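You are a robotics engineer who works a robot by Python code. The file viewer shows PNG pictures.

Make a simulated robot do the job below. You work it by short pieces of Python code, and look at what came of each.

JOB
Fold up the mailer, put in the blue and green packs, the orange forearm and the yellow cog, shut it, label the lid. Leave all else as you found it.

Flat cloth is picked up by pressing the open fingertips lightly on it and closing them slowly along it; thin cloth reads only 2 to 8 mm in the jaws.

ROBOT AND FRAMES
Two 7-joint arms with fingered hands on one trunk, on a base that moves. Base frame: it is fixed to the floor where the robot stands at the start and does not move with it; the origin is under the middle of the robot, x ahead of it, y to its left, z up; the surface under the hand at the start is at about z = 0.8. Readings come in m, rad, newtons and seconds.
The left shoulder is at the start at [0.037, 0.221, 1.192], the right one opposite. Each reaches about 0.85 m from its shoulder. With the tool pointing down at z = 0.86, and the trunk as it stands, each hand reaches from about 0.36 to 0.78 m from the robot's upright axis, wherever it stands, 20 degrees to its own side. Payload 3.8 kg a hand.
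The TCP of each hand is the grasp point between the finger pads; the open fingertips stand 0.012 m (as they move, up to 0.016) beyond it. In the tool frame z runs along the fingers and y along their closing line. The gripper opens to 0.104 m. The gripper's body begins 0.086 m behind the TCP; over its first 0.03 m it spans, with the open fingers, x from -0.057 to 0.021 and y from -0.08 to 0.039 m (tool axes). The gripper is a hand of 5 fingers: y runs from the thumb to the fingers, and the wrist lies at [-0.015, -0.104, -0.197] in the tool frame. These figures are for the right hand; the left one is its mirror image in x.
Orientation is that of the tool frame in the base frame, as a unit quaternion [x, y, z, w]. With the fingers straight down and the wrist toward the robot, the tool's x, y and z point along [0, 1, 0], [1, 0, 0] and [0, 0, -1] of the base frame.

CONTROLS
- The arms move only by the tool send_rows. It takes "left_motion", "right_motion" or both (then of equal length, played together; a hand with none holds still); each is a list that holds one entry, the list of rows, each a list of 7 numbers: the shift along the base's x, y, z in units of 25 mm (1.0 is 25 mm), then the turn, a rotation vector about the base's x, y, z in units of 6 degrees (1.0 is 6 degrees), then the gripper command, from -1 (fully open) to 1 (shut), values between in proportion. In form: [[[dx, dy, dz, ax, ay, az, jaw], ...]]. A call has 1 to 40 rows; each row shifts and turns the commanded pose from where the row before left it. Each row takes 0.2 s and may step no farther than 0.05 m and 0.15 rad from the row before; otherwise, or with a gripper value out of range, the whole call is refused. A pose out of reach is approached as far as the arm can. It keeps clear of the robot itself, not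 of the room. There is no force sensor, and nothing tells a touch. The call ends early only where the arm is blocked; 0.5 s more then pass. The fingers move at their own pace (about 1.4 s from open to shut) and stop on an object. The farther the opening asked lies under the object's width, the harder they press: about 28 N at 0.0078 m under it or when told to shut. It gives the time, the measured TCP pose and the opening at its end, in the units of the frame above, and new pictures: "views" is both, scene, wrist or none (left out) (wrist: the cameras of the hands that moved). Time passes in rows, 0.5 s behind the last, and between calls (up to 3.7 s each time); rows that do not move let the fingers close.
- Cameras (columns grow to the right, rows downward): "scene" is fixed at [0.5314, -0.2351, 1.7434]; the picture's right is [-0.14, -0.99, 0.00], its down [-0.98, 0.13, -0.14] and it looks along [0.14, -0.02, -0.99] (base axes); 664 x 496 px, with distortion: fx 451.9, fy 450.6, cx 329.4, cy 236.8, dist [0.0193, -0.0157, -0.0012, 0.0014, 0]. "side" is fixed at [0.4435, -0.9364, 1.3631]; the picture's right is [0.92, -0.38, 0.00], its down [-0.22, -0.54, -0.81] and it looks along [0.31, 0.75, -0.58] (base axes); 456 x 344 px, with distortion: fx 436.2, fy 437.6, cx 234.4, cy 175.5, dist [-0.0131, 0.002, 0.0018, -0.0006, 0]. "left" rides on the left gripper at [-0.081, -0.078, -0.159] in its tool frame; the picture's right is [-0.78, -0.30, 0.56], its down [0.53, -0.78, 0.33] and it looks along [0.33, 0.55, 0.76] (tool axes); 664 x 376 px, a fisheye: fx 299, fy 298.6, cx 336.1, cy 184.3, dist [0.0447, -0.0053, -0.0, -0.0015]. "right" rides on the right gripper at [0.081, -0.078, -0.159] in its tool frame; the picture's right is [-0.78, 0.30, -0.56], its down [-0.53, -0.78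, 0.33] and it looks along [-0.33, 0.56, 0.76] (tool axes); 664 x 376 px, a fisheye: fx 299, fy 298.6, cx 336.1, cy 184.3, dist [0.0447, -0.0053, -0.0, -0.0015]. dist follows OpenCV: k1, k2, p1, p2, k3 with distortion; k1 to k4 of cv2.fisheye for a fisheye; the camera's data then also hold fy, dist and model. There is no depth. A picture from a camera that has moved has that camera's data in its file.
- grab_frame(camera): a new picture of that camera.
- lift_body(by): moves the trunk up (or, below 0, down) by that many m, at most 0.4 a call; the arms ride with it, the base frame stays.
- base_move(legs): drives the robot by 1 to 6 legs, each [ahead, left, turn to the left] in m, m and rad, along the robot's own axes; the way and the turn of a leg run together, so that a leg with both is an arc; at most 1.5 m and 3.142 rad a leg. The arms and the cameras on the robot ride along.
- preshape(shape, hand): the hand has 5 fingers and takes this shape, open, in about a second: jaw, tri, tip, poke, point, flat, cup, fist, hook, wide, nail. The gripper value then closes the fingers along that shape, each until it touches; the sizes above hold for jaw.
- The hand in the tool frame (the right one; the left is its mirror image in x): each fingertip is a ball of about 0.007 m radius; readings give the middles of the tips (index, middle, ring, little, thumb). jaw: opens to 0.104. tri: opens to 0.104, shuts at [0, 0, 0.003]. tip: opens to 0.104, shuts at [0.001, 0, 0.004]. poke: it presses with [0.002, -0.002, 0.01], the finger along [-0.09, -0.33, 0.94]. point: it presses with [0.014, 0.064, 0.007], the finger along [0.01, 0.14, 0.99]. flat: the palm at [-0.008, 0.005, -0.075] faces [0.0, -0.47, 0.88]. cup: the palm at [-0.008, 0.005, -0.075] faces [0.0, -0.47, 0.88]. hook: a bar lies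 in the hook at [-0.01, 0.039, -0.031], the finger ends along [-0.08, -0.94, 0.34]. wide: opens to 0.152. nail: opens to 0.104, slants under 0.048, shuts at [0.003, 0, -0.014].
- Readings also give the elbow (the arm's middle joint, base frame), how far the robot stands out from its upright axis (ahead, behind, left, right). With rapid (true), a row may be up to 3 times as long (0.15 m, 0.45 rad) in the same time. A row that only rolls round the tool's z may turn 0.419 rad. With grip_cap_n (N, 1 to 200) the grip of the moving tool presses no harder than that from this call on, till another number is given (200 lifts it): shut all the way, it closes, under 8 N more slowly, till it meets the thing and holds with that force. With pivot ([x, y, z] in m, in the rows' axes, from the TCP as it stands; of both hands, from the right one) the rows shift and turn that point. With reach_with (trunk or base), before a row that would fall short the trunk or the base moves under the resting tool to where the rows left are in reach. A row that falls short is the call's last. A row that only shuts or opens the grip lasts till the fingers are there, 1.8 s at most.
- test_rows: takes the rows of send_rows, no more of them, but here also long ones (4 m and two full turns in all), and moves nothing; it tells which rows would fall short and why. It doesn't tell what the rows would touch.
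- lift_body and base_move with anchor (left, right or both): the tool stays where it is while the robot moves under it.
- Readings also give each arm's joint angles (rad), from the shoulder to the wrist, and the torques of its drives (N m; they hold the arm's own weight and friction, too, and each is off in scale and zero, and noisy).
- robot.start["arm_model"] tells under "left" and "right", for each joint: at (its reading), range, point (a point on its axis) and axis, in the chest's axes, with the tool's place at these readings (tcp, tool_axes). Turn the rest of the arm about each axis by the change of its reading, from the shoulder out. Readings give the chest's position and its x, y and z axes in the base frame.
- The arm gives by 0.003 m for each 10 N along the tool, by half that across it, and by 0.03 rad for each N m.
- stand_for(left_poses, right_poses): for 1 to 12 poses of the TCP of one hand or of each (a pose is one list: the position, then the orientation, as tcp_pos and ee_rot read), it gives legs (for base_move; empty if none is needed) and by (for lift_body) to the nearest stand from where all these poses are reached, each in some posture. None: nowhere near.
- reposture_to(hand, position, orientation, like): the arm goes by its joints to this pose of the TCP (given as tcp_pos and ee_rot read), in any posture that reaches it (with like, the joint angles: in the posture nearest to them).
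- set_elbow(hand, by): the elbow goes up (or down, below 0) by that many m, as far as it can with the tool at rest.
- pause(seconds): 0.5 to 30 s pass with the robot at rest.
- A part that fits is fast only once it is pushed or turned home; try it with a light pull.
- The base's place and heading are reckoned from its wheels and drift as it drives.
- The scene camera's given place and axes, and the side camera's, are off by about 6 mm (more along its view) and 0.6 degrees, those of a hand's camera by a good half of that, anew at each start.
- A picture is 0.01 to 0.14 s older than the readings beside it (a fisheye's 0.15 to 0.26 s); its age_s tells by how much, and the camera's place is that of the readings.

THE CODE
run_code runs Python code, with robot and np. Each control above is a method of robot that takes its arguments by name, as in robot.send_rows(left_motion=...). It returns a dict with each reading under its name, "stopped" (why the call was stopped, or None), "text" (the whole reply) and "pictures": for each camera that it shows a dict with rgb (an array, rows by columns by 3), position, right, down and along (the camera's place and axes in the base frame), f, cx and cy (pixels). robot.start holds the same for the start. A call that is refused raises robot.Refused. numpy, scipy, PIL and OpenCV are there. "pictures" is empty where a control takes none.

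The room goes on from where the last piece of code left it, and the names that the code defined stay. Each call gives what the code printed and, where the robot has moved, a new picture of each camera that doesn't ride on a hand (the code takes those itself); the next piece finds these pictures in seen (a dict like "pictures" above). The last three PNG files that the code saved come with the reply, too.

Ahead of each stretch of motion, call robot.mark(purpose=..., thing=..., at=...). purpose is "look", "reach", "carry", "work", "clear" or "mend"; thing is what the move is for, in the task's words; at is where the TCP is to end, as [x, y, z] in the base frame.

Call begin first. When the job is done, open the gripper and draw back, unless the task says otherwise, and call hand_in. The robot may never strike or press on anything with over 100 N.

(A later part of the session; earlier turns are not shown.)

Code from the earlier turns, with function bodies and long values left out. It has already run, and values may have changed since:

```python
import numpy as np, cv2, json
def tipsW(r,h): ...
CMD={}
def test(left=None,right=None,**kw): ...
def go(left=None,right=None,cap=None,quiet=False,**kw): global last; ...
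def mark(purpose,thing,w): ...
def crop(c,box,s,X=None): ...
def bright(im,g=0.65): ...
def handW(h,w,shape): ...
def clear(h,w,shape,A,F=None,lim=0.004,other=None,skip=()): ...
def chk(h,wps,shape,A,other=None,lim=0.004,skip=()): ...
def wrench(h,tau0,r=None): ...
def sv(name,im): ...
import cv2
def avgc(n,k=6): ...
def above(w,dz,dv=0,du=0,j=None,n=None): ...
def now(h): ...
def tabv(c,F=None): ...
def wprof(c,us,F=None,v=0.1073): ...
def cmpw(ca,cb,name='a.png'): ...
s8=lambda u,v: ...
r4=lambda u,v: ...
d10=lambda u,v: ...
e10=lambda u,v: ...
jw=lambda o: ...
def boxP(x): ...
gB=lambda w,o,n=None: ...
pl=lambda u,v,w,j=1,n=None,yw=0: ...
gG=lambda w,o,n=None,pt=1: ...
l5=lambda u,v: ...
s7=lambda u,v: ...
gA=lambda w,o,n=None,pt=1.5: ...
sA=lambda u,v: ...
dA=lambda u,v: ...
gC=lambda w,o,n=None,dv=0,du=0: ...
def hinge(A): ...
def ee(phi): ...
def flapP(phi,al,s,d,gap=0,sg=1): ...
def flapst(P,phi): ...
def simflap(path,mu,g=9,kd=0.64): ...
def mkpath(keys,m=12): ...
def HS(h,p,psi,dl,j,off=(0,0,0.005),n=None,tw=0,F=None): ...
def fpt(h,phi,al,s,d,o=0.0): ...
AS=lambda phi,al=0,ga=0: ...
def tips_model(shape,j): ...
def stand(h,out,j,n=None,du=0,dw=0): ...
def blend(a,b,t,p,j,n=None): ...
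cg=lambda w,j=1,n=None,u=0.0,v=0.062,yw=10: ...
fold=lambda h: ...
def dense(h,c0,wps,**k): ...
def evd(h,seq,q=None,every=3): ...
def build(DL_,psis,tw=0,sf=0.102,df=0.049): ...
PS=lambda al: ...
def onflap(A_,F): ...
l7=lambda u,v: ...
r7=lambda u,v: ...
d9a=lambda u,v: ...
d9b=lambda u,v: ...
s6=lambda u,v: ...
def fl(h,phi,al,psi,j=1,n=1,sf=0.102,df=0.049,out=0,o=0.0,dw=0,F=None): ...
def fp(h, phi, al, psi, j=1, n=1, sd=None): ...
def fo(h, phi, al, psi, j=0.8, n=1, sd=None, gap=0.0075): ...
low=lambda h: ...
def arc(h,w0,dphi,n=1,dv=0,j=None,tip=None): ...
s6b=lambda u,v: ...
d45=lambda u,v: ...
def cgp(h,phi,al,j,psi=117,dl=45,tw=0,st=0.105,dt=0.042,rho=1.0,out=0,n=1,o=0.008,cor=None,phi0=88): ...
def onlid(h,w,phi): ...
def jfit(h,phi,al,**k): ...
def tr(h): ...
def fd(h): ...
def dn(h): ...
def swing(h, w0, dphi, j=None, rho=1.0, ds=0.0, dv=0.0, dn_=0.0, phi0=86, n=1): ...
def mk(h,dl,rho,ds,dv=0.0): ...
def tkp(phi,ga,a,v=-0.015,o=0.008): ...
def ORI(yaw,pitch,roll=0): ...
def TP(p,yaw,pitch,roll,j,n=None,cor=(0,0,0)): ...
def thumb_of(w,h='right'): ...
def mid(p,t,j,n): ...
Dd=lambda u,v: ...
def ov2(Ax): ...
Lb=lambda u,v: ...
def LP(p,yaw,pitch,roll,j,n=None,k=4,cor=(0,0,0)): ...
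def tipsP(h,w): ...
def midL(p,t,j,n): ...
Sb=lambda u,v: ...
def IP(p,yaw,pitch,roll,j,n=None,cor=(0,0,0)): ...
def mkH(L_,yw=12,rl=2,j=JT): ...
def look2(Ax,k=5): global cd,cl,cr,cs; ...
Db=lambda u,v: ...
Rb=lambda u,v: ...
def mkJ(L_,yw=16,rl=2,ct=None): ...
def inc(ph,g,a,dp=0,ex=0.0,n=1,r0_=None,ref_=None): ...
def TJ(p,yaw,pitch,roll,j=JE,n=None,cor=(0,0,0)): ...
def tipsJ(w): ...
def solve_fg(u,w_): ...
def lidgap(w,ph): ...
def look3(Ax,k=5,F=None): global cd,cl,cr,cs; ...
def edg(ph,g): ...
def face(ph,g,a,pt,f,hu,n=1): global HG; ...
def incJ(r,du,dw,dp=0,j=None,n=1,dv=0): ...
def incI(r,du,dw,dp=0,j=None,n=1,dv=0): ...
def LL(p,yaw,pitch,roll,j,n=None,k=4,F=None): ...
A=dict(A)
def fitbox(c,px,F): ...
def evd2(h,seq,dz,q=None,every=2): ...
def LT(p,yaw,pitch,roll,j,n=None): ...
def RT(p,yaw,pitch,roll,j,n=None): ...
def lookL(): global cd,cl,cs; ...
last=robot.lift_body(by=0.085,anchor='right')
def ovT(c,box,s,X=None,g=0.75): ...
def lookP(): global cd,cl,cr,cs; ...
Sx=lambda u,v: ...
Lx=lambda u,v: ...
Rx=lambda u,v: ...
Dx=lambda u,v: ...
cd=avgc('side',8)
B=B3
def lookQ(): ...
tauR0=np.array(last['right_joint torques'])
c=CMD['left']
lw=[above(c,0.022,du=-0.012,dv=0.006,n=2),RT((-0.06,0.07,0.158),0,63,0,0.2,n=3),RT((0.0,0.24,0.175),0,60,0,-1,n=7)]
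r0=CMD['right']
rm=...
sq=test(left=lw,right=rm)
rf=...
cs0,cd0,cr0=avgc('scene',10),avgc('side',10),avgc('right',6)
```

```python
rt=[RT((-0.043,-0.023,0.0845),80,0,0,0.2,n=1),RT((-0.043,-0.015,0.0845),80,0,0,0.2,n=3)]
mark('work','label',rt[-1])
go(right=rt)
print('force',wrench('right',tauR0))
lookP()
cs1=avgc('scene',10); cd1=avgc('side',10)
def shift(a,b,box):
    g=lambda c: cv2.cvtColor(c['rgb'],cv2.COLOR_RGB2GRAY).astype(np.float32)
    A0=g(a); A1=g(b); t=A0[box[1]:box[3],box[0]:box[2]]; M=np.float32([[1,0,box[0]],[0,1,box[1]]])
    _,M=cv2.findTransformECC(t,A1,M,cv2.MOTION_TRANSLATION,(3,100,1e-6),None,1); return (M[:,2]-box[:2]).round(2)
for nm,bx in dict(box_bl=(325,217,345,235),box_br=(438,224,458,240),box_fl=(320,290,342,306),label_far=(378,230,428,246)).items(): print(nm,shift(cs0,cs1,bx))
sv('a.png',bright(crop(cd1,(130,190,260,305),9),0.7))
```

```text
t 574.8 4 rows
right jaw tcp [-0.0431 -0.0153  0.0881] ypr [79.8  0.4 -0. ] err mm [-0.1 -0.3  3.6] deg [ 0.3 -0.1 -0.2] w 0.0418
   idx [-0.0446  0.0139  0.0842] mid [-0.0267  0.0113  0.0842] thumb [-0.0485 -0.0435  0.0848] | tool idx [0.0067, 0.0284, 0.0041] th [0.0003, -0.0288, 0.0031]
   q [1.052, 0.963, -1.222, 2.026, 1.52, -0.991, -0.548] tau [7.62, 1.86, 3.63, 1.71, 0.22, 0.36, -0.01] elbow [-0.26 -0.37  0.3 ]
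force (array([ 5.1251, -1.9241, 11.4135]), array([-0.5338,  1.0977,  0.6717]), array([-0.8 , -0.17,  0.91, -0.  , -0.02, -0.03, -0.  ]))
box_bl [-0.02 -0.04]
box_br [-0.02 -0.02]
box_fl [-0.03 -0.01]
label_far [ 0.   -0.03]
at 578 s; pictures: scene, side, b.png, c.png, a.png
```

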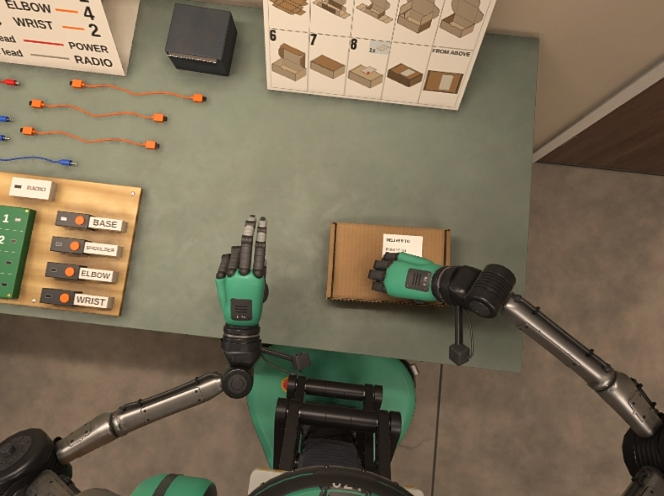

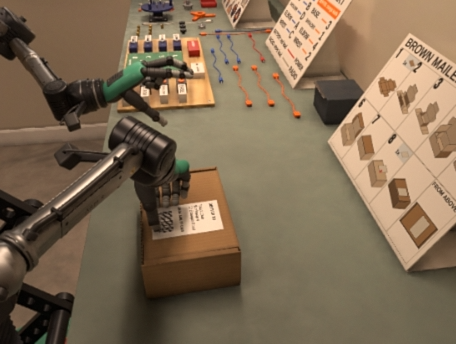

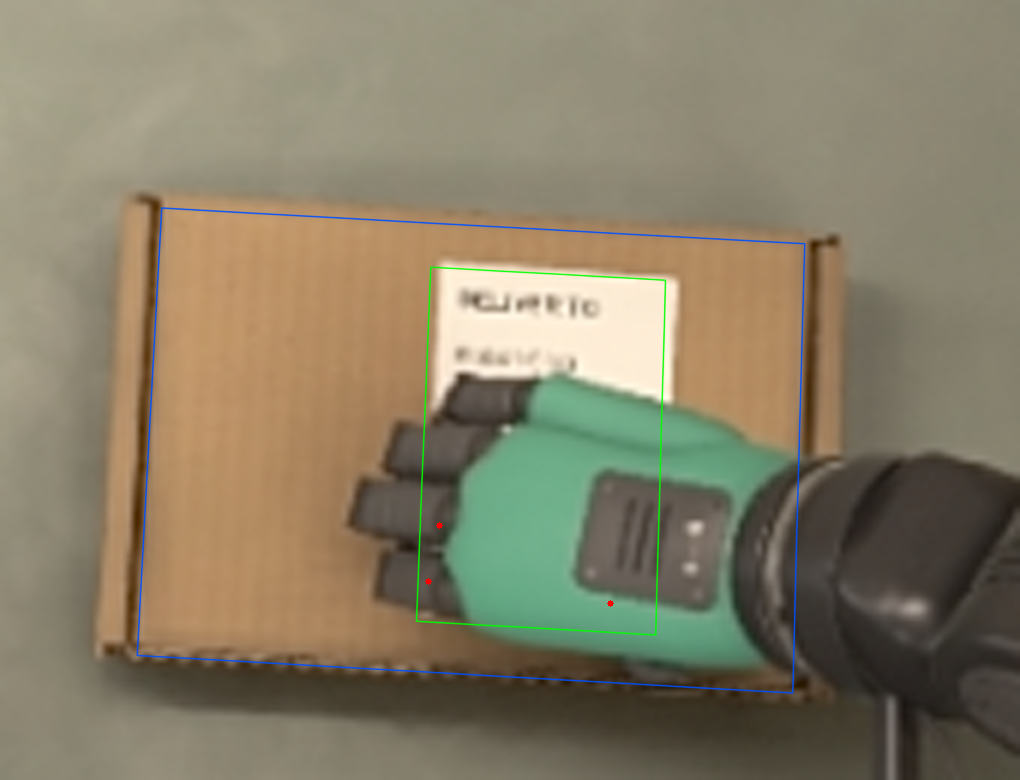

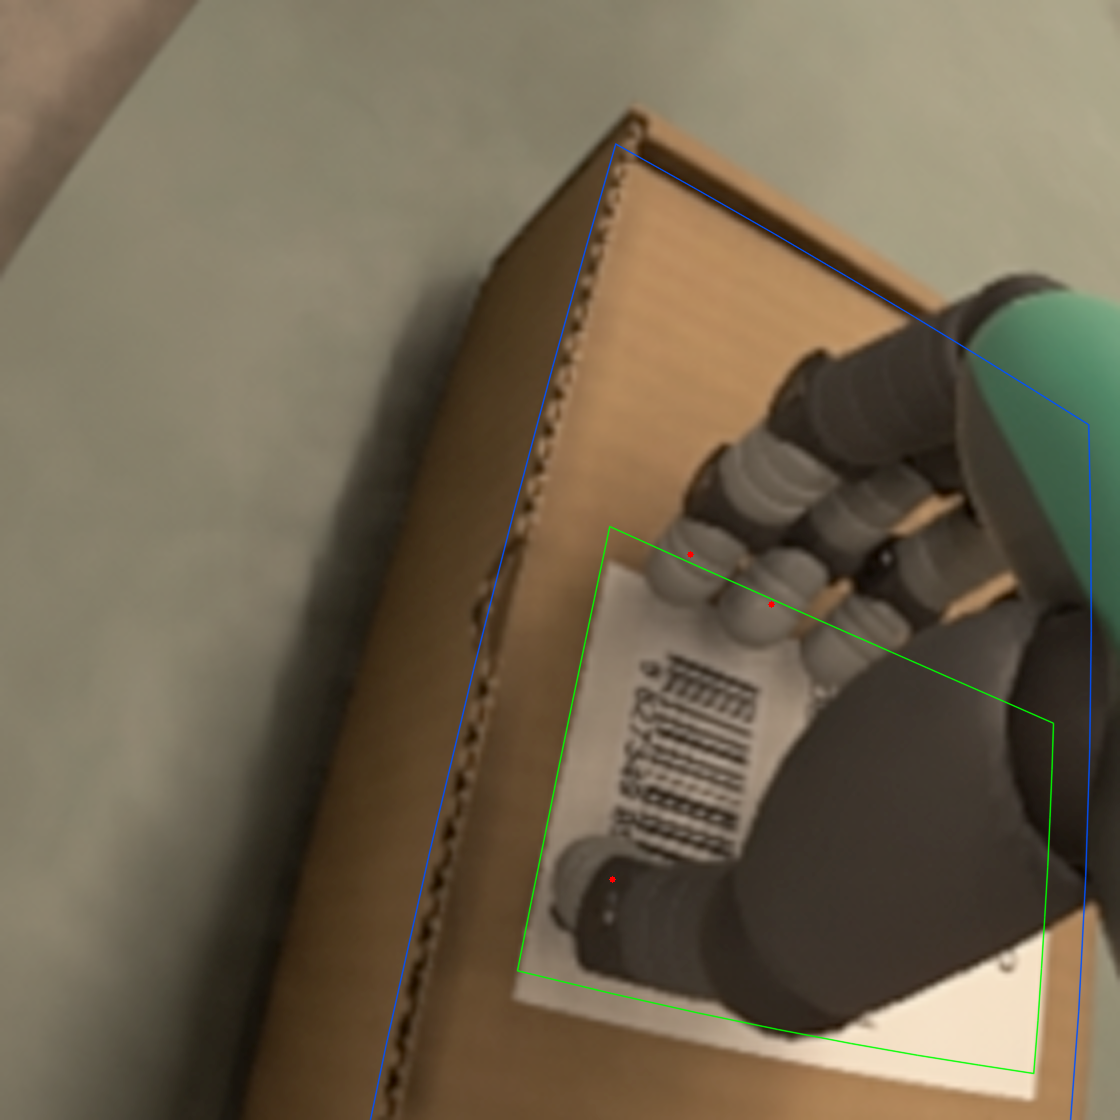

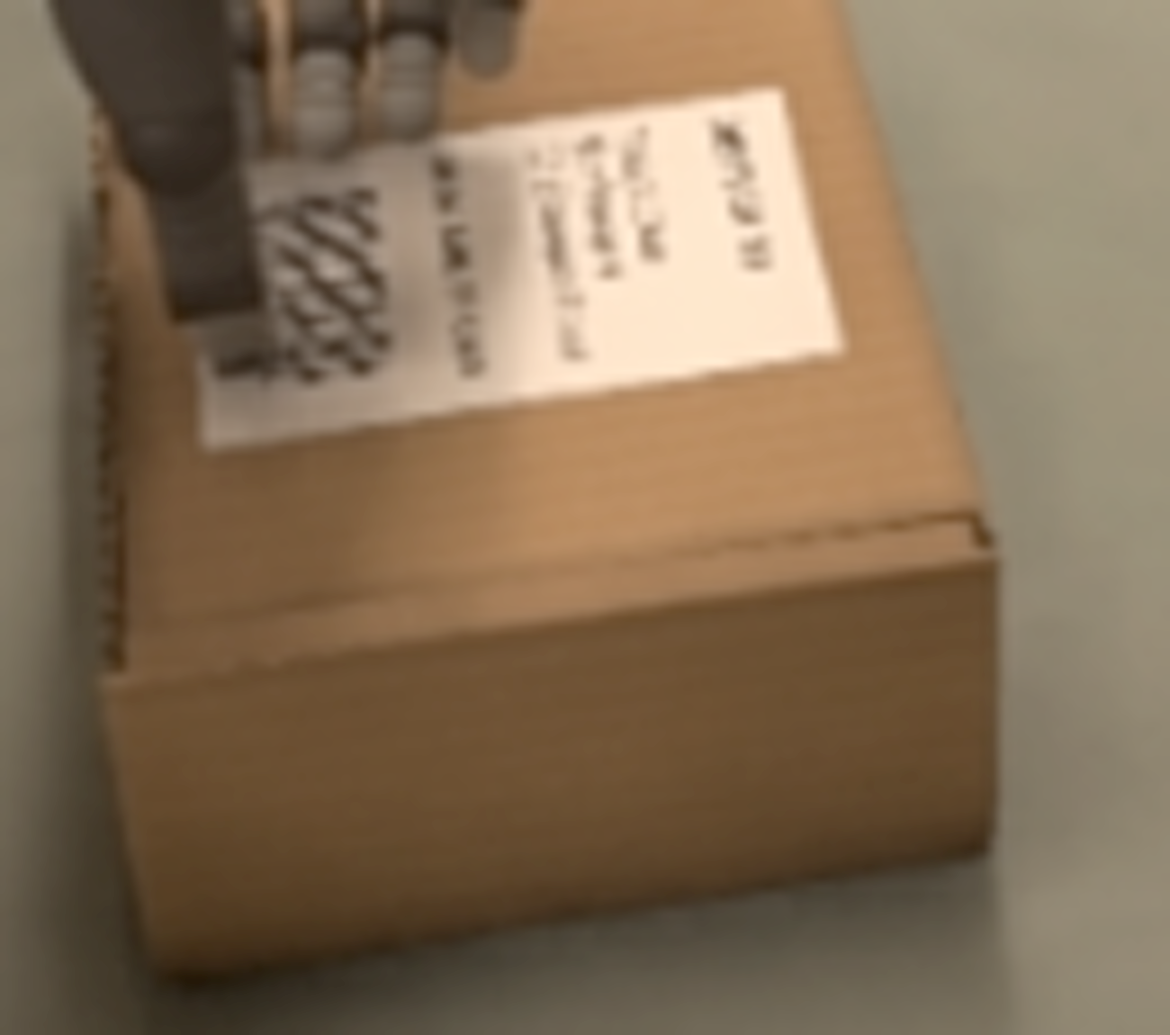

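```python
def IJ(p,yaw,pitch,roll,j,n=None):
    Rm=ORI(yaw,pitch,roll); th=tips_model('jaw',j)[0]
    return dict(p=B.w(np.array(p,float))-Rm@th,R=Rm,j=j,n=n,off=th)
pt_=[IJ((-0.040,0.008,0.099),80,0,0,0.1,n=1),IJ((-0.02,-0.03,0.106),82,6,0,-1,n=4),IJ((-0.012,-0.038,0.094),84,28,0,-1,n=4),IJ((-0.012,-0.038,0.078),84,28,0,-1,n=4)]
chk('right',pt_,'jaw',A,lim=0.008); test(right=pt_+[IJ((-0.012,-0.030,0.078),84,28,0,-1,n=3)])
print(B.b(pt_[-1]['p']+tips_model('jaw',-1)@pt_[-1]['R'].T).round(3))
```

```text
9 ['lid:midT 7']
10 ['lid:midT 3']
11 ['lid:midT -1']
12 ['lid:midT -5']
16 rows: every row is in reach
right fingertips at the last pose, as now bent (base frame): [[0.559, -0.409, 0.862], [0.575, -0.414, 0.862], [0.59, -0.42, 0.865], [0.604, -0.429, 0.877], [0.55, -0.46, 0.836]]
[[-0.012 -0.038  0.078]
 [ 0.005 -0.039  0.077]
 [ 0.022 -0.042  0.081]
 [ 0.036 -0.055  0.097]
 [-0.017 -0.142  0.024]]
at 580 s; pictures: scene, side
```

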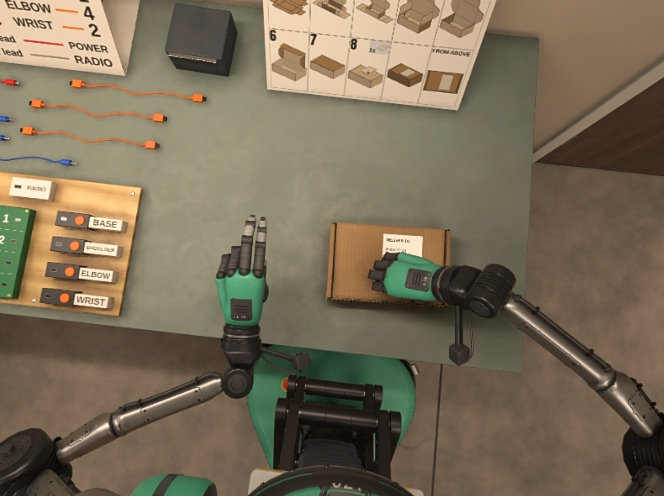

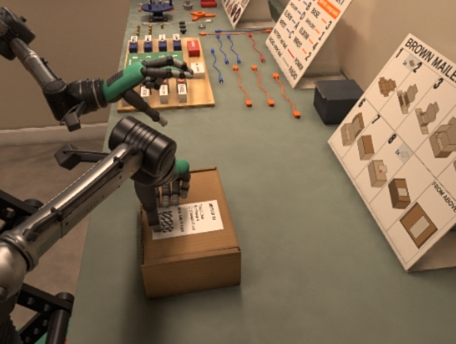

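```python
pt_=[IJ((-0.040,0.008,0.099),80,0,0,0.1,n=1),IJ((-0.02,-0.034,0.106),82,6,0,-1,n=4),IJ((-0.012,-0.042,0.094),84,28,0,-1,n=4),IJ((-0.012,-0.042,0.078),84,28,0,-1,n=4)]
mark('work','label',pt_[-1])
go(right=pt_[:2])
if last['right_grip_width']>0.095:
    go(right=pt_[2:3]); tauR1=np.array(last['right_joint torques'])
    go(right=pt_[3:]); print('force',wrench('right',tauR1)); print(last['right_fingertips'])
cs0=avgc('scene',8); cd0=avgc('side',8); cr0=avgc('right',5)
sv('a.png',bright(crop(cd0,(130,170,270,305),8),0.7)); sv('b.png',ovT(cs0,(310,190,480,320),6)); sv('c.png',bright(crop(cr0,(200,60,440,300),4),0.7))
```

```text
t 581.8 5 rows
right jaw tcp [-0.0202 -0.0925  0.1042] ypr [82.2  6.1  0.2] err mm [2.  0.2 1.3] deg [0.2 0.2 0.2] w 0.0974
   idx [-0.0182 -0.0364  0.1068] mid [-0.002  -0.037   0.1064] thumb [-0.0274 -0.1483  0.0962] | tool idx [0.0056, 0.0558, 0.0034] th [-0.0004, -0.0568, 0.0019]
   q [0.983, 1.119, -1.087, 1.897, 1.859, -1.03, -0.96] tau [10.13, 5.74, 6.67, 1.6, 0.55, 0.45, 0.01] elbow [-0.3  -0.4   0.31]
t 583.2 4 rows
right jaw tcp [-0.0108 -0.0959  0.0694] ypr [84.  28.2  0.3] err mm [ 0.8 -0.5  0.2] deg [0.2 0.3 0. ] w 0.0953
   idx [-0.0108 -0.0427  0.0938] mid [ 0.0052 -0.0433  0.0938] thumb [-0.0159 -0.1484  0.04  ] | tool idx [0.0057, 0.0581, 0.0035] th [-0.0005, -0.0604, 0.001]
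   q [0.738, 1.073, -0.979, 1.642, 2.344, -1.002, -1.553] tau [9.81, 7.92, 6.63, 1.86, 1.01, 0.11, -0.06] elbow [-0.31 -0.39  0.28]
t 584.5 4 rows
right jaw tcp [-0.0122 -0.0959  0.0555] ypr [84.  28.8  0.2] err mm [-0.6 -0.5  2.3] deg [ 0.8  0.1 -0. ] w 0.0953
   idx [-0.0124 -0.0414  0.0831] mid [ 0.0046 -0.0415  0.0832] thumb [-0.0173 -0.1481  0.0255] | tool idx [0.006, 0.0607, 0.0019] th [-0.0005, -0.0604, 0.001]
   q [0.71, 1.052, -0.974, 1.613, 2.349, -1.002, -1.593] tau [7.53, 7.38, 4.32, 1.41, -0.05, 0.03, -0.09] elbow [-0.31 -0.38  0.27]
force (array([-0.2272, -2.2384,  5.4268]), array([ 0.4854, -0.1503, -0.1484]), array([-0.05, -0.02,  0.07, -0.  , -0.  , -0.  ,  0.  ]))
[[0.006, 0.0607, 0.0019], [-0.0109, 0.0623, 0.0026], [-0.0279, 0.0601, 0.0], [-0.044, 0.0565, -0.0192], [-0.0005, -0.0604, 0.001]]
at 586 s; pictures: scene, side, a.png, b.png, c.png
```

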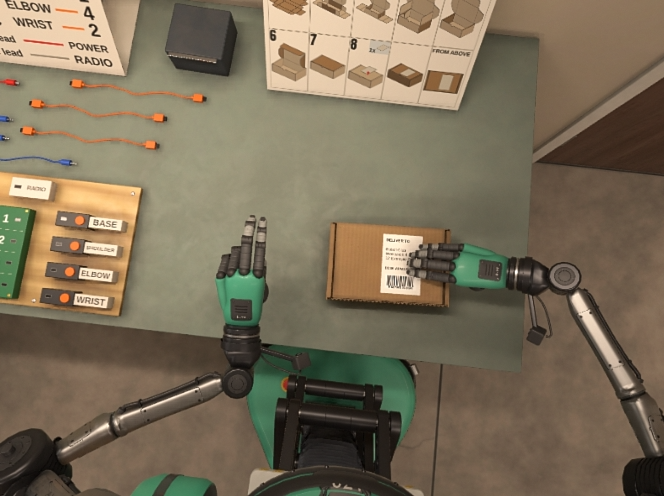

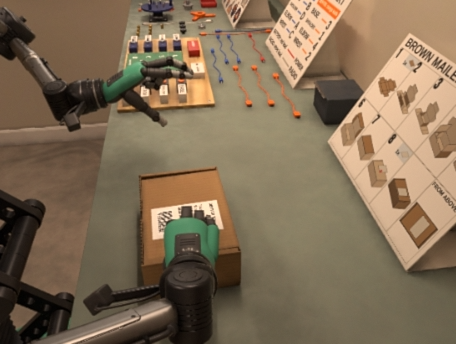

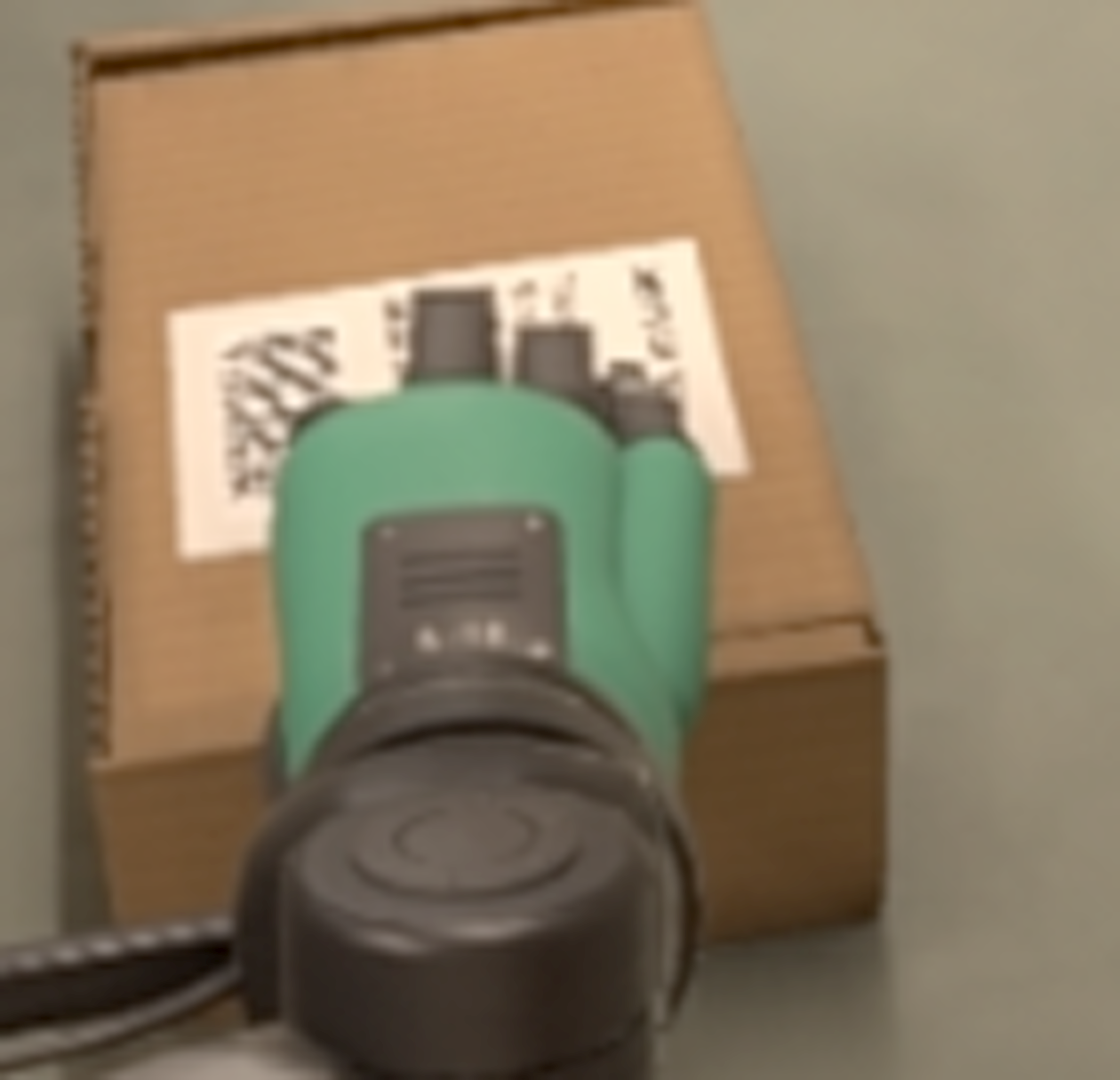

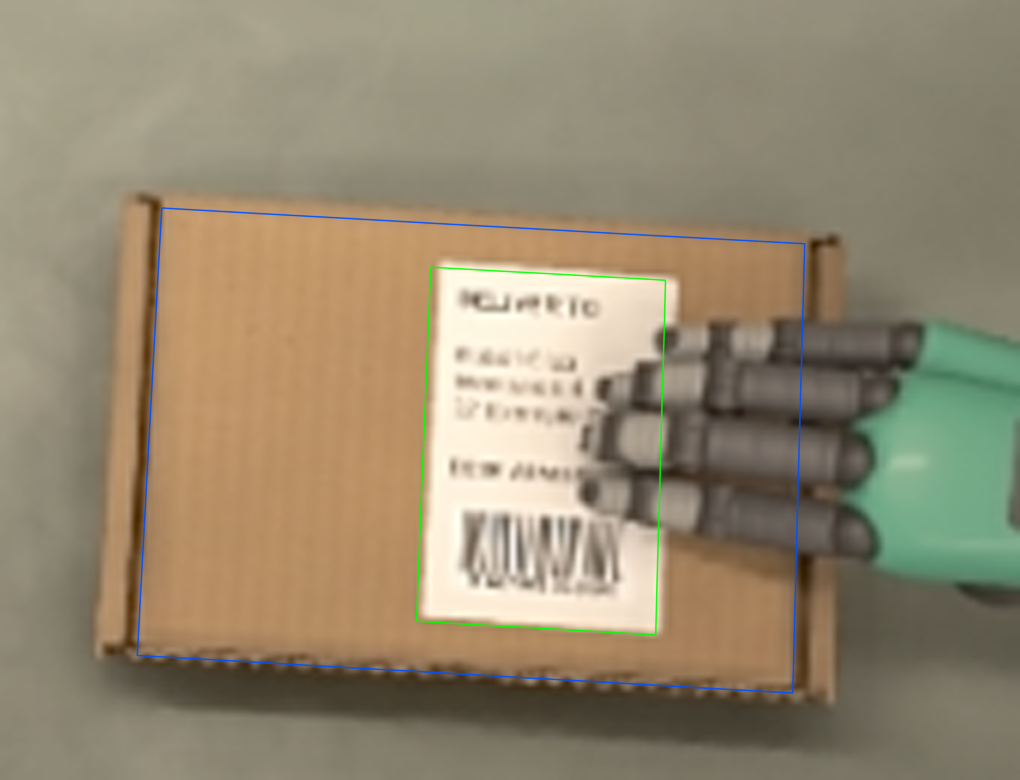

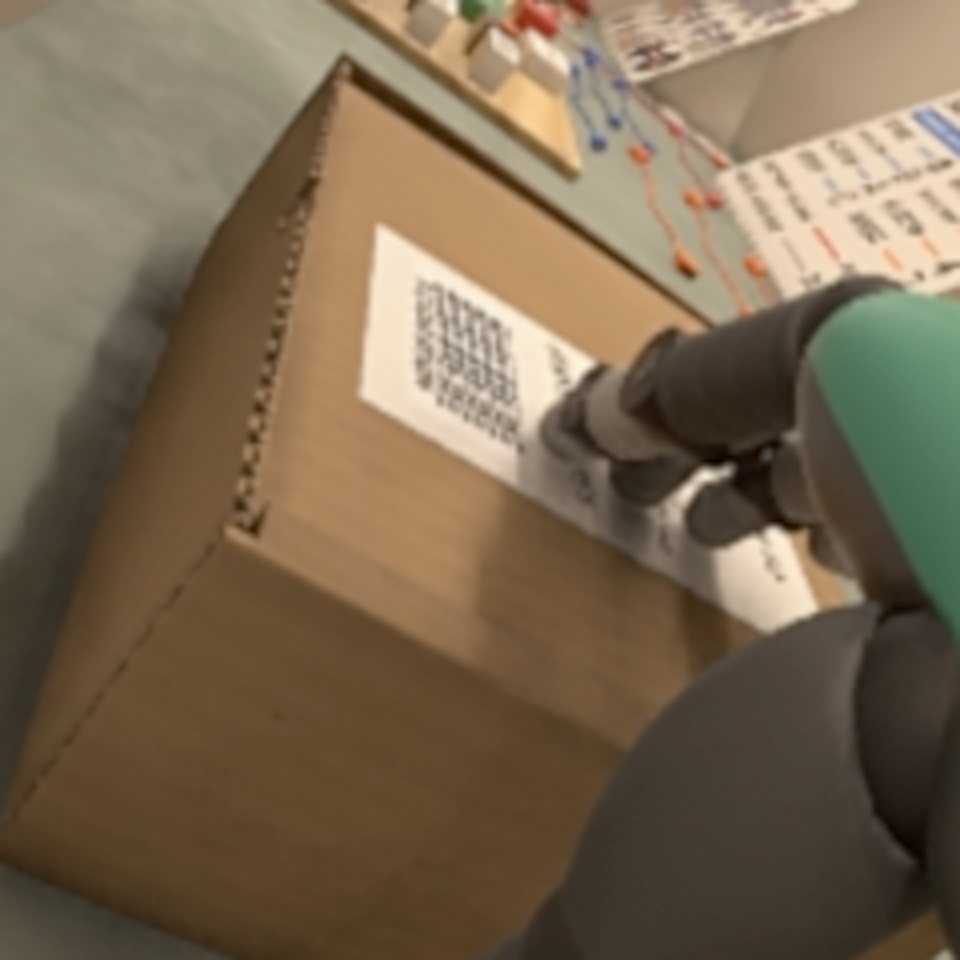

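```python
wp=IJ((-0.012,-0.035,0.078),84,28,0,-1,n=3)
mark('work','label',wp)
go(right=[wp]); print('force',wrench('right',tauR1))
cs1=avgc('scene',8); cd1=avgc('side',8); cr1=avgc('right',5)
for nm,bx in dict(box_bl=(325,217,345,235),box_br=(438,224,458,240),box_fl=(320,290,342,306),box_fr=(436,296,456,312),label_far=(378,230,428,241),label_near=(376,278,402,299)).items(): print(nm,shift(cs0,cs1,bx))
sv('b.png',ovT(cs1,(310,190,480,320),6)); sv('c.png',bright(crop(cr1,(200,60,440,300),4),0.7))
```

```text
t 587.1 3 rows
right jaw tcp [-0.0112 -0.0902  0.0588] ypr [84.  29.3  0. ] err mm [ 0.4 -1.8  5.6] deg [ 1.3 -0.1  0. ] w 0.0967
   idx [-0.0119 -0.0379  0.084 ] mid [ 0.0054 -0.0401  0.0835] thumb [-0.0161 -0.1421  0.0284] | tool idx [0.0062, 0.0576, 0.0034] th [-0.0005, -0.0604, 0.001]
   q [0.707, 1.047, -0.97, 1.625, 2.347, -0.988, -1.588] tau [6.82, 7.46, 2.77, 1.81, -0.63, 0.1, 0.0] elbow [-0.32 -0.38  0.27]
force (array([ 2.8167, -4.6508,  5.9944]), array([1.4401, 0.0803, 0.5352]), array([ 0.26,  0.09, -0.35,  0.  ,  0.01,  0.01, -0.  ]))
box_bl [-0.05 -0.02]
box_br [-0.02 -0.03]
box_fl [-0.04  0.01]
box_fr [-0.04  0.01]
label_far [-0.01  0.02]
label_near [-0.05 -0.04]
at 589 s; pictures: scene, side, b.png, c.png
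```

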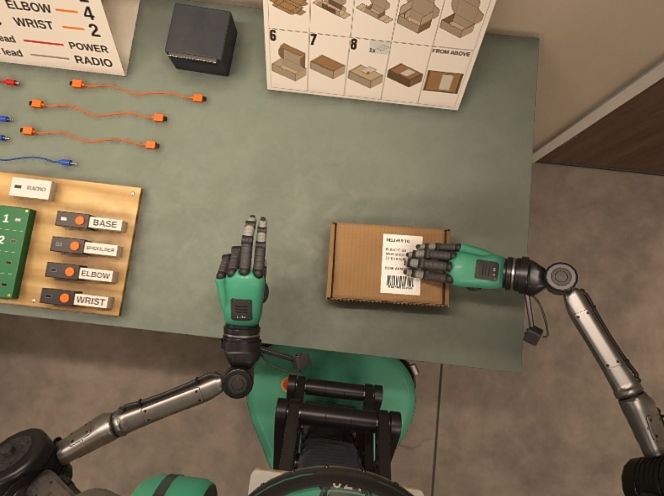

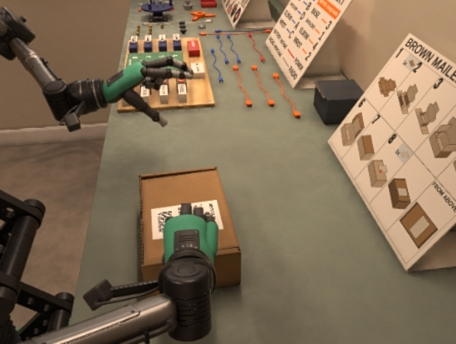

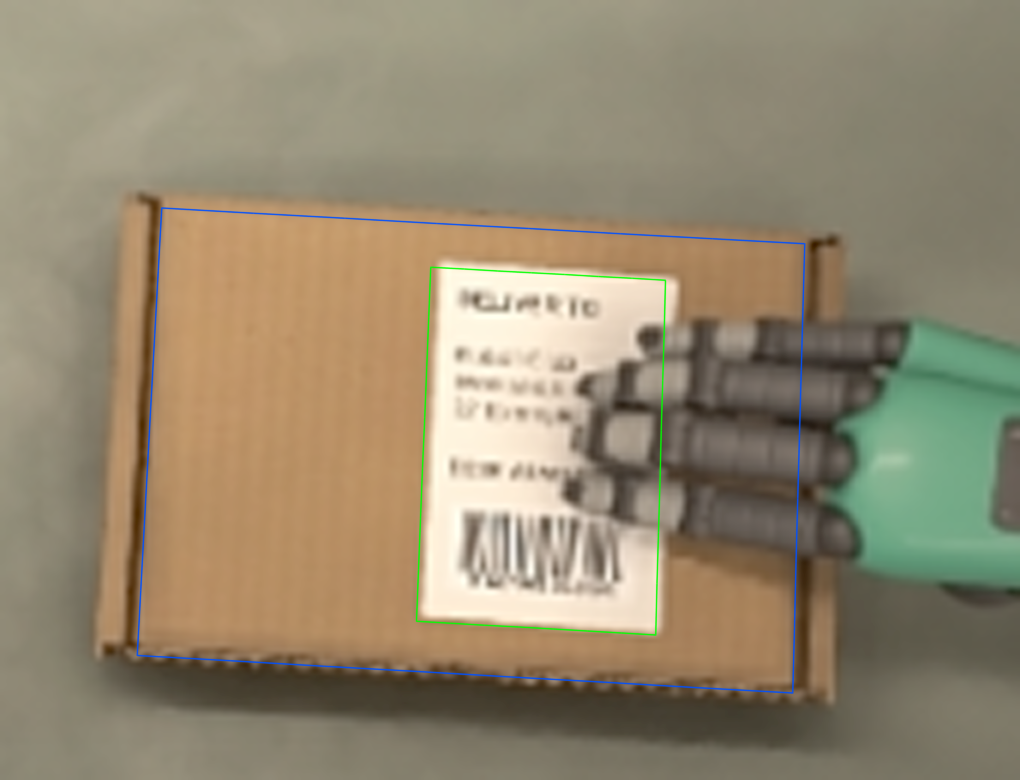

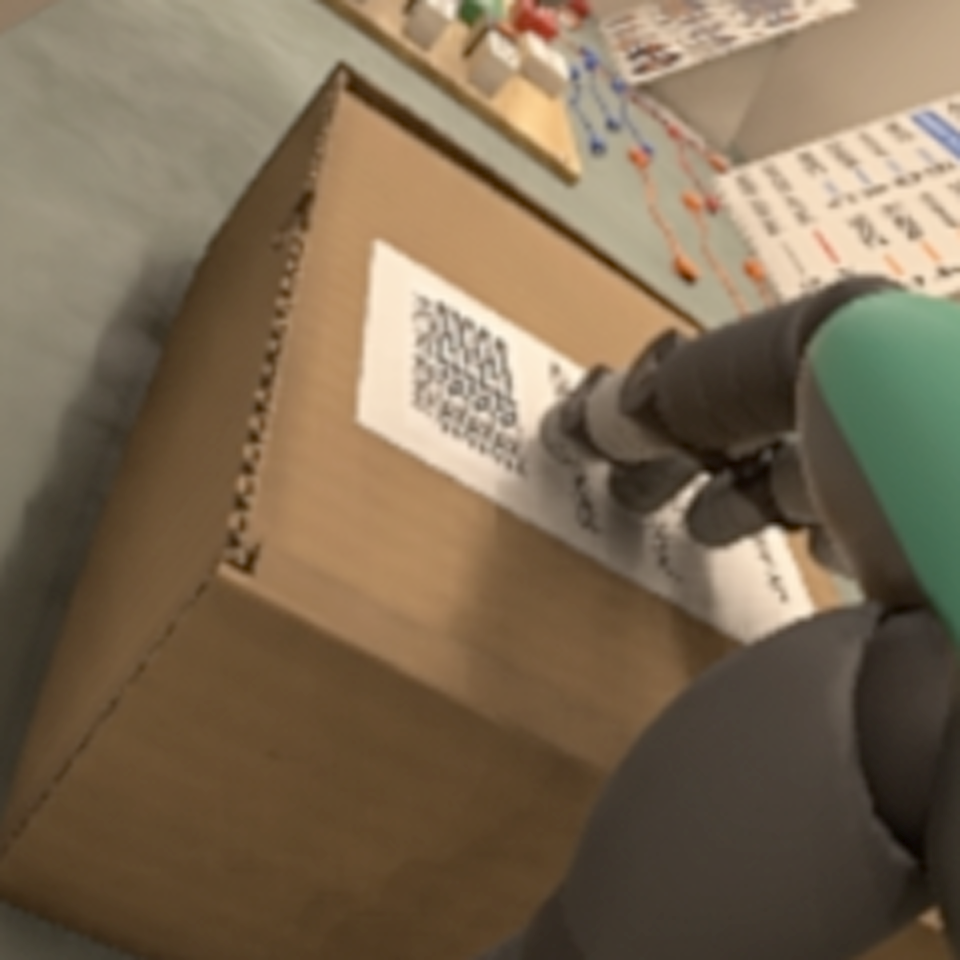

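```python
cr1=avgc('right',10)
sv('a.png',bright(crop(cr1,(315,130,405,210),12,X=tipsW(last,'right')[[0,1,2]]),0.55))
sv('b.png',bright(crop(cs1,(395,235,460,285),16),0.7))
nm,X,r=handW('right',CMD['right'],'jaw')
for n_,x in zip(nm,B.b(X)):
    if n_ in('idxT','midT','idxM'): print(n_,x.round(4))
```

```text
idxM [-0.0187 -0.0638  0.1056]
idxM [-0.0172 -0.0573  0.0994]
idxM [-0.0157 -0.0509  0.0932]
idxM [-0.0142 -0.0444  0.087 ]
idxT [-0.0142 -0.0444  0.087 ]
idxT [-0.0131 -0.0397  0.0825]
idxT [-0.012 -0.035  0.078]
midT [ 0.005  -0.0363  0.0904]
midT [ 0.005  -0.0361  0.0839]
midT [ 0.005  -0.0359  0.0774]
at 591 s; pictures: a.png, b.png
```

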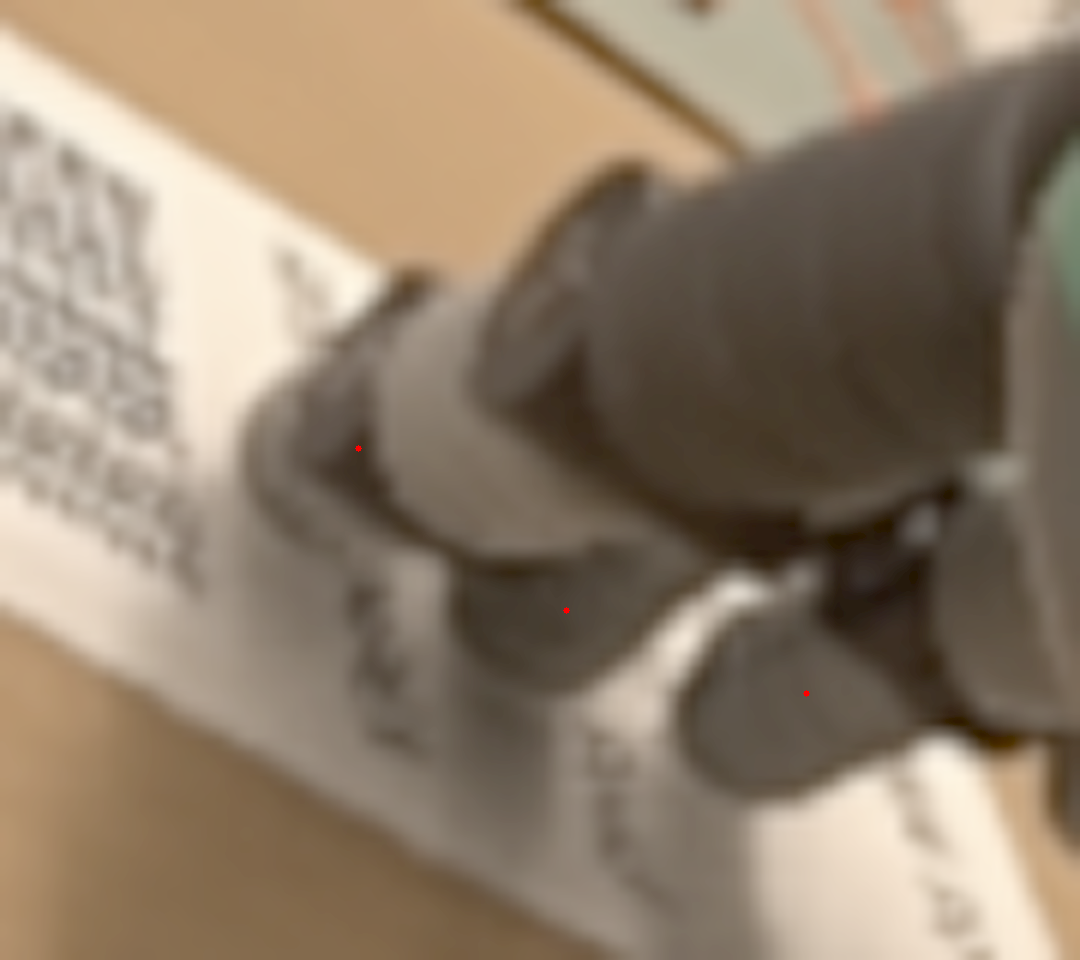

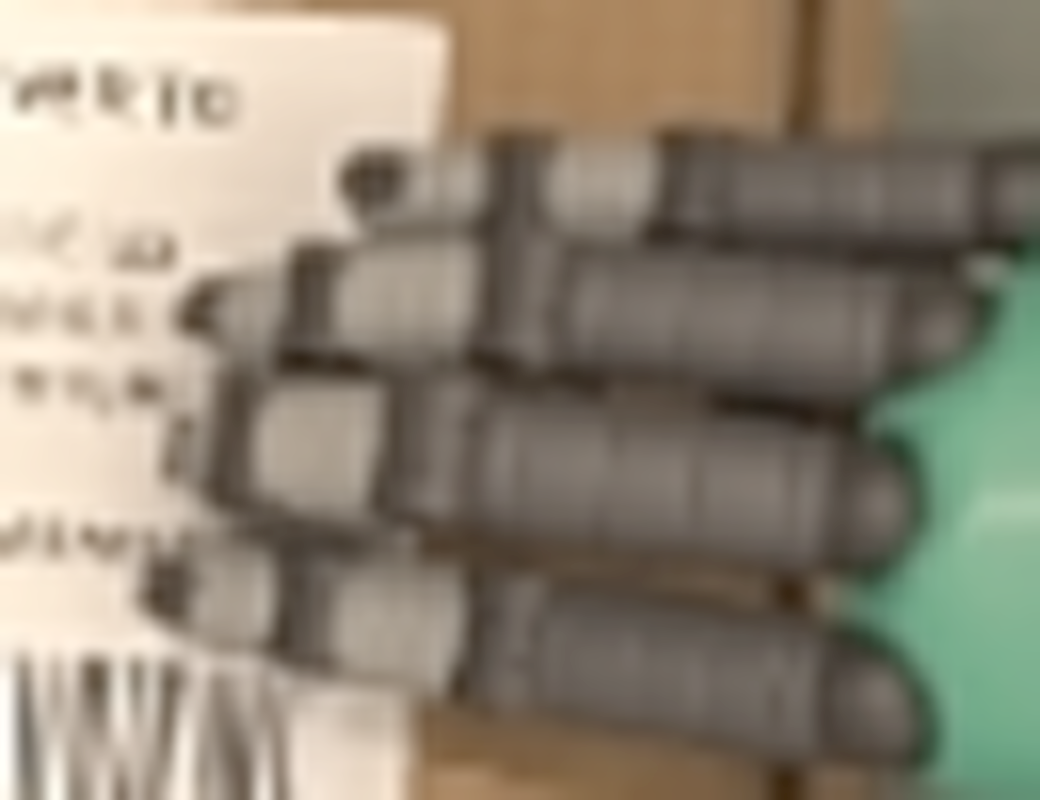

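```python
wp=IJ((-0.012,-0.0285,0.0785),84,28,0,-1,n=3)
mark('work','label',wp)
go(right=[wp]); print('force',wrench('right',tauR1))
cs1=avgc('scene',8); cr1=avgc('right',5)
for nm,bx in dict(box_bl=(325,217,345,235),box_br=(438,224,458,240),box_fl=(320,290,342,306),box_fr=(436,296,456,312),label_far=(378,230,428,241),label_near=(376,278,402,299)).items(): print(nm,shift(cs0,cs1,bx))
sv('b.png',ovT(cs1,(310,190,480,320),6)); sv('c.png',bright(crop(cr1,(200,60,440,300),4),0.7))
```

```text
t 592.3 3 rows
right jaw tcp [-0.0128 -0.0829  0.0582] ypr [83.9 28.8  0.1] err mm [-1.2 -1.   4.5] deg [ 0.8 -0.  -0.1] w 0.0957
   idx [-0.0128 -0.0294  0.084 ] mid [ 0.0034 -0.0317  0.0826] thumb [-0.0178 -0.1351  0.0282] | tool idx [0.0057, 0.059, 0.003] th [-0.0005, -0.0604, 0.001]
   q [0.712, 1.038, -0.977, 1.634, 2.332, -0.976, -1.569] tau [7.53, 7.1, 3.56, 1.8, -0.25, 0.15, -0.05] elbow [-0.31 -0.38  0.27]
force (array([ 0.8083, -4.3409,  5.4469]), array([ 1.0432, -0.0355,  0.2067]), array([ 0.2 ,  0.07, -0.28,  0.  ,  0.01,  0.01, -0.  ]))
box_bl [-0.04 -0.04]
box_br [-0.01 -0.04]
box_fl [-0.09 -0.04]
box_fr [-0.06  0.02]
label_far [-0.04 -0.03]
label_near [-0.07 -0.07]
at 593 s; pictures: scene, side, b.png, c.png
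```

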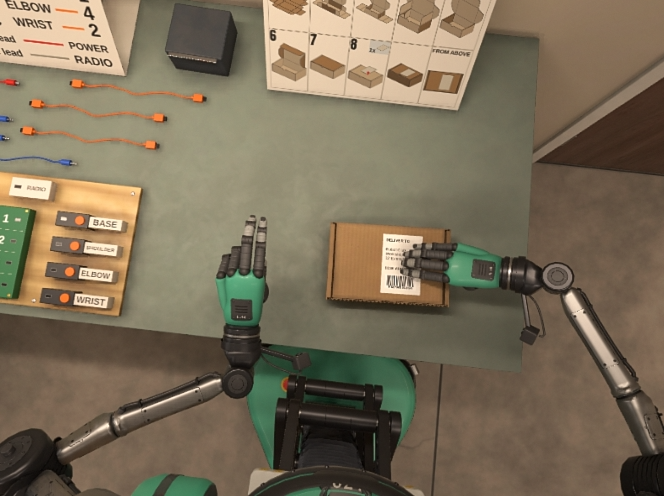

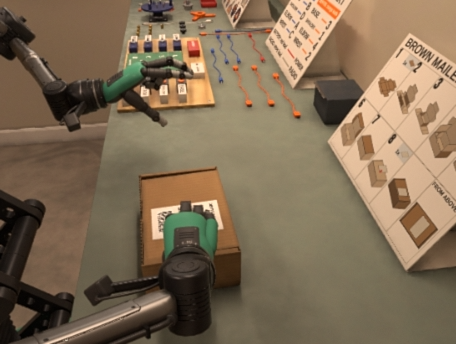

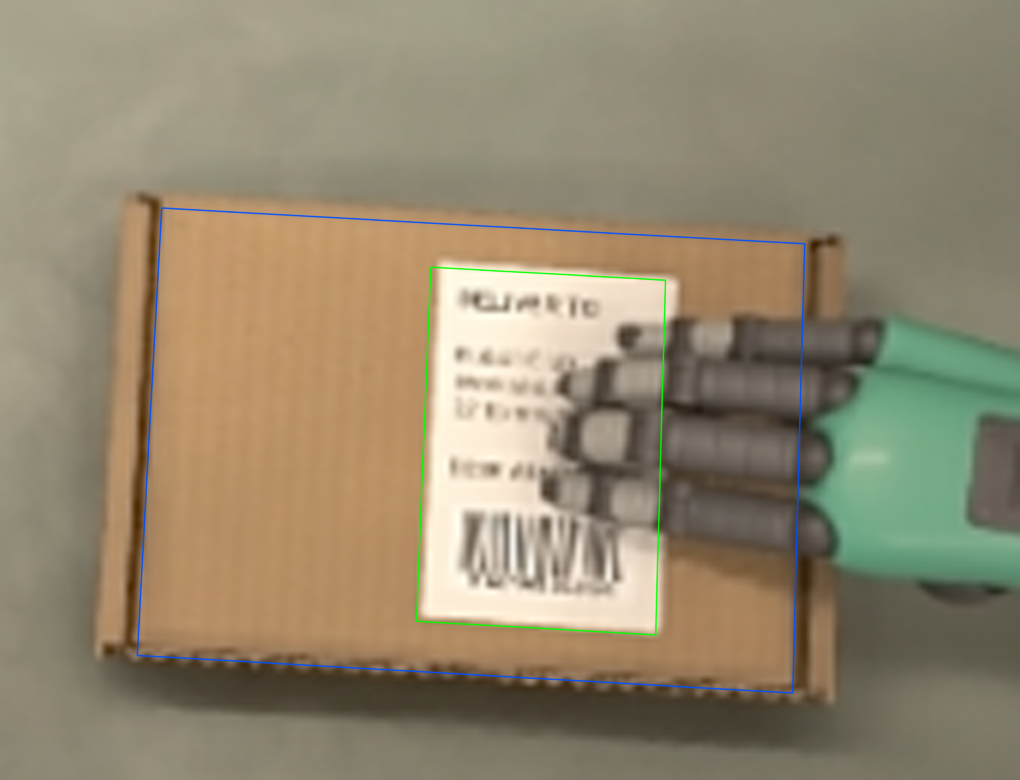

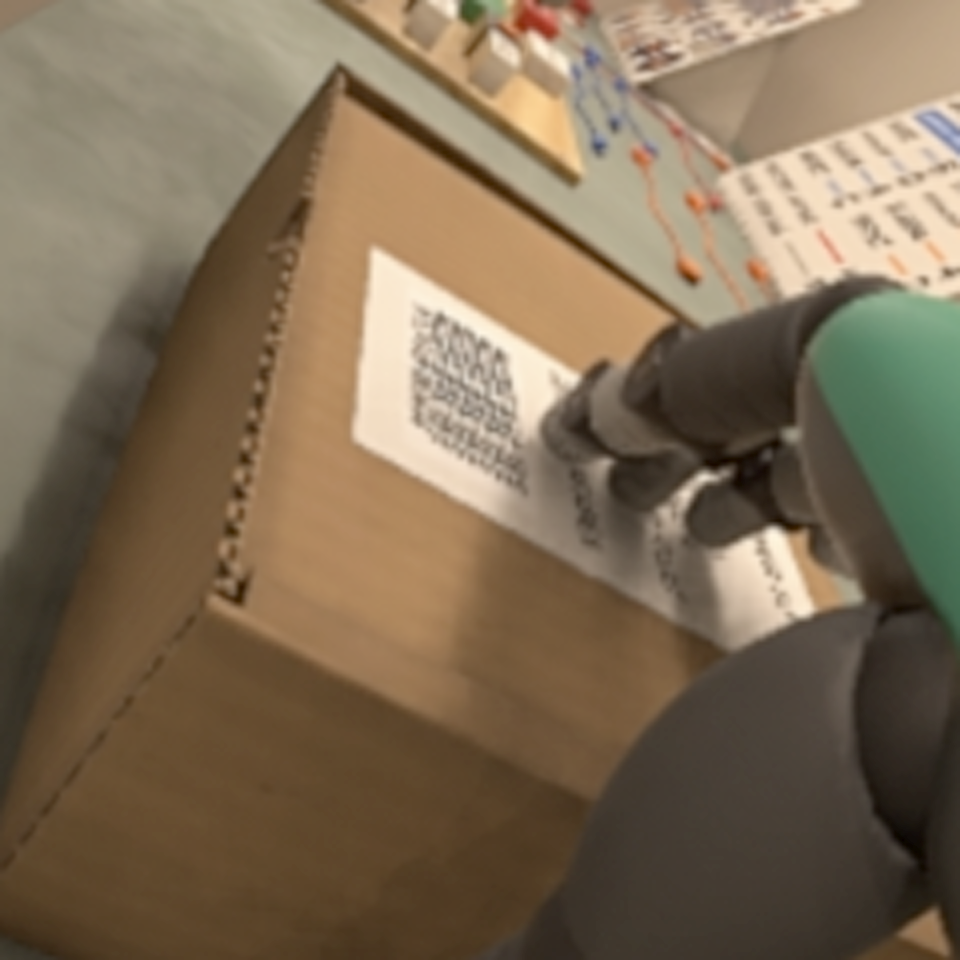

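```python
ro=[IJ((-0.012,-0.034,0.105),84,28,0,-1,n=2),IJ((-0.005,-0.15,0.215),76,22,0,-1,n=6)]
chk('right',ro,'jaw',A,lim=0.004); test(right=ro)
mark('clear','mailer',ro[-1])
go(right=ro)
robot.pause(seconds=1.0)
cs=avgc('scene',8); cd=avgc('side',8); cr=avgc('right',5); cl=avgc('left',5)
sv('a.png',ovT(cs,(310,200,480,325),6)); sv('b.png',bright(crop(cd,(125,155,265,305),7),0.75)); sv('c.png',bright(crop(cr,(0,0,664,376),2),0.8))
```

```text
8 rows: every row is in reach
right fingertips at the last pose, as now bent (base frame): [[0.55, -0.503, 1.015], [0.566, -0.51, 1.014], [0.581, -0.517, 1.018], [0.59, -0.534, 1.034], [0.509, -0.606, 0.972]]
t 597.5 8 rows
right jaw tcp [-0.0136 -0.2049  0.1982] ypr [76.1 22.   0.2] err mm [-1.   0.3  2.3] deg [0.1 0.2 0.1] w 0.0956
   idx [-0.0057 -0.1494  0.2176] mid [ 0.0107 -0.1532  0.2164] thumb [-0.0266 -0.259   0.1746] | tool idx [0.0057, 0.059, 0.003] th [-0.0005, -0.0604, 0.001]
   q [0.812, 1.396, -0.789, 1.751, 2.419, -1.145, -1.335] tau [9.14, 10.36, 6.92, 0.27, 0.88, 0.23, 0.01] elbow [-0.36 -0.43  0.36]
at 601 s; pictures: scene, side, a.png, b.png, c.png
```

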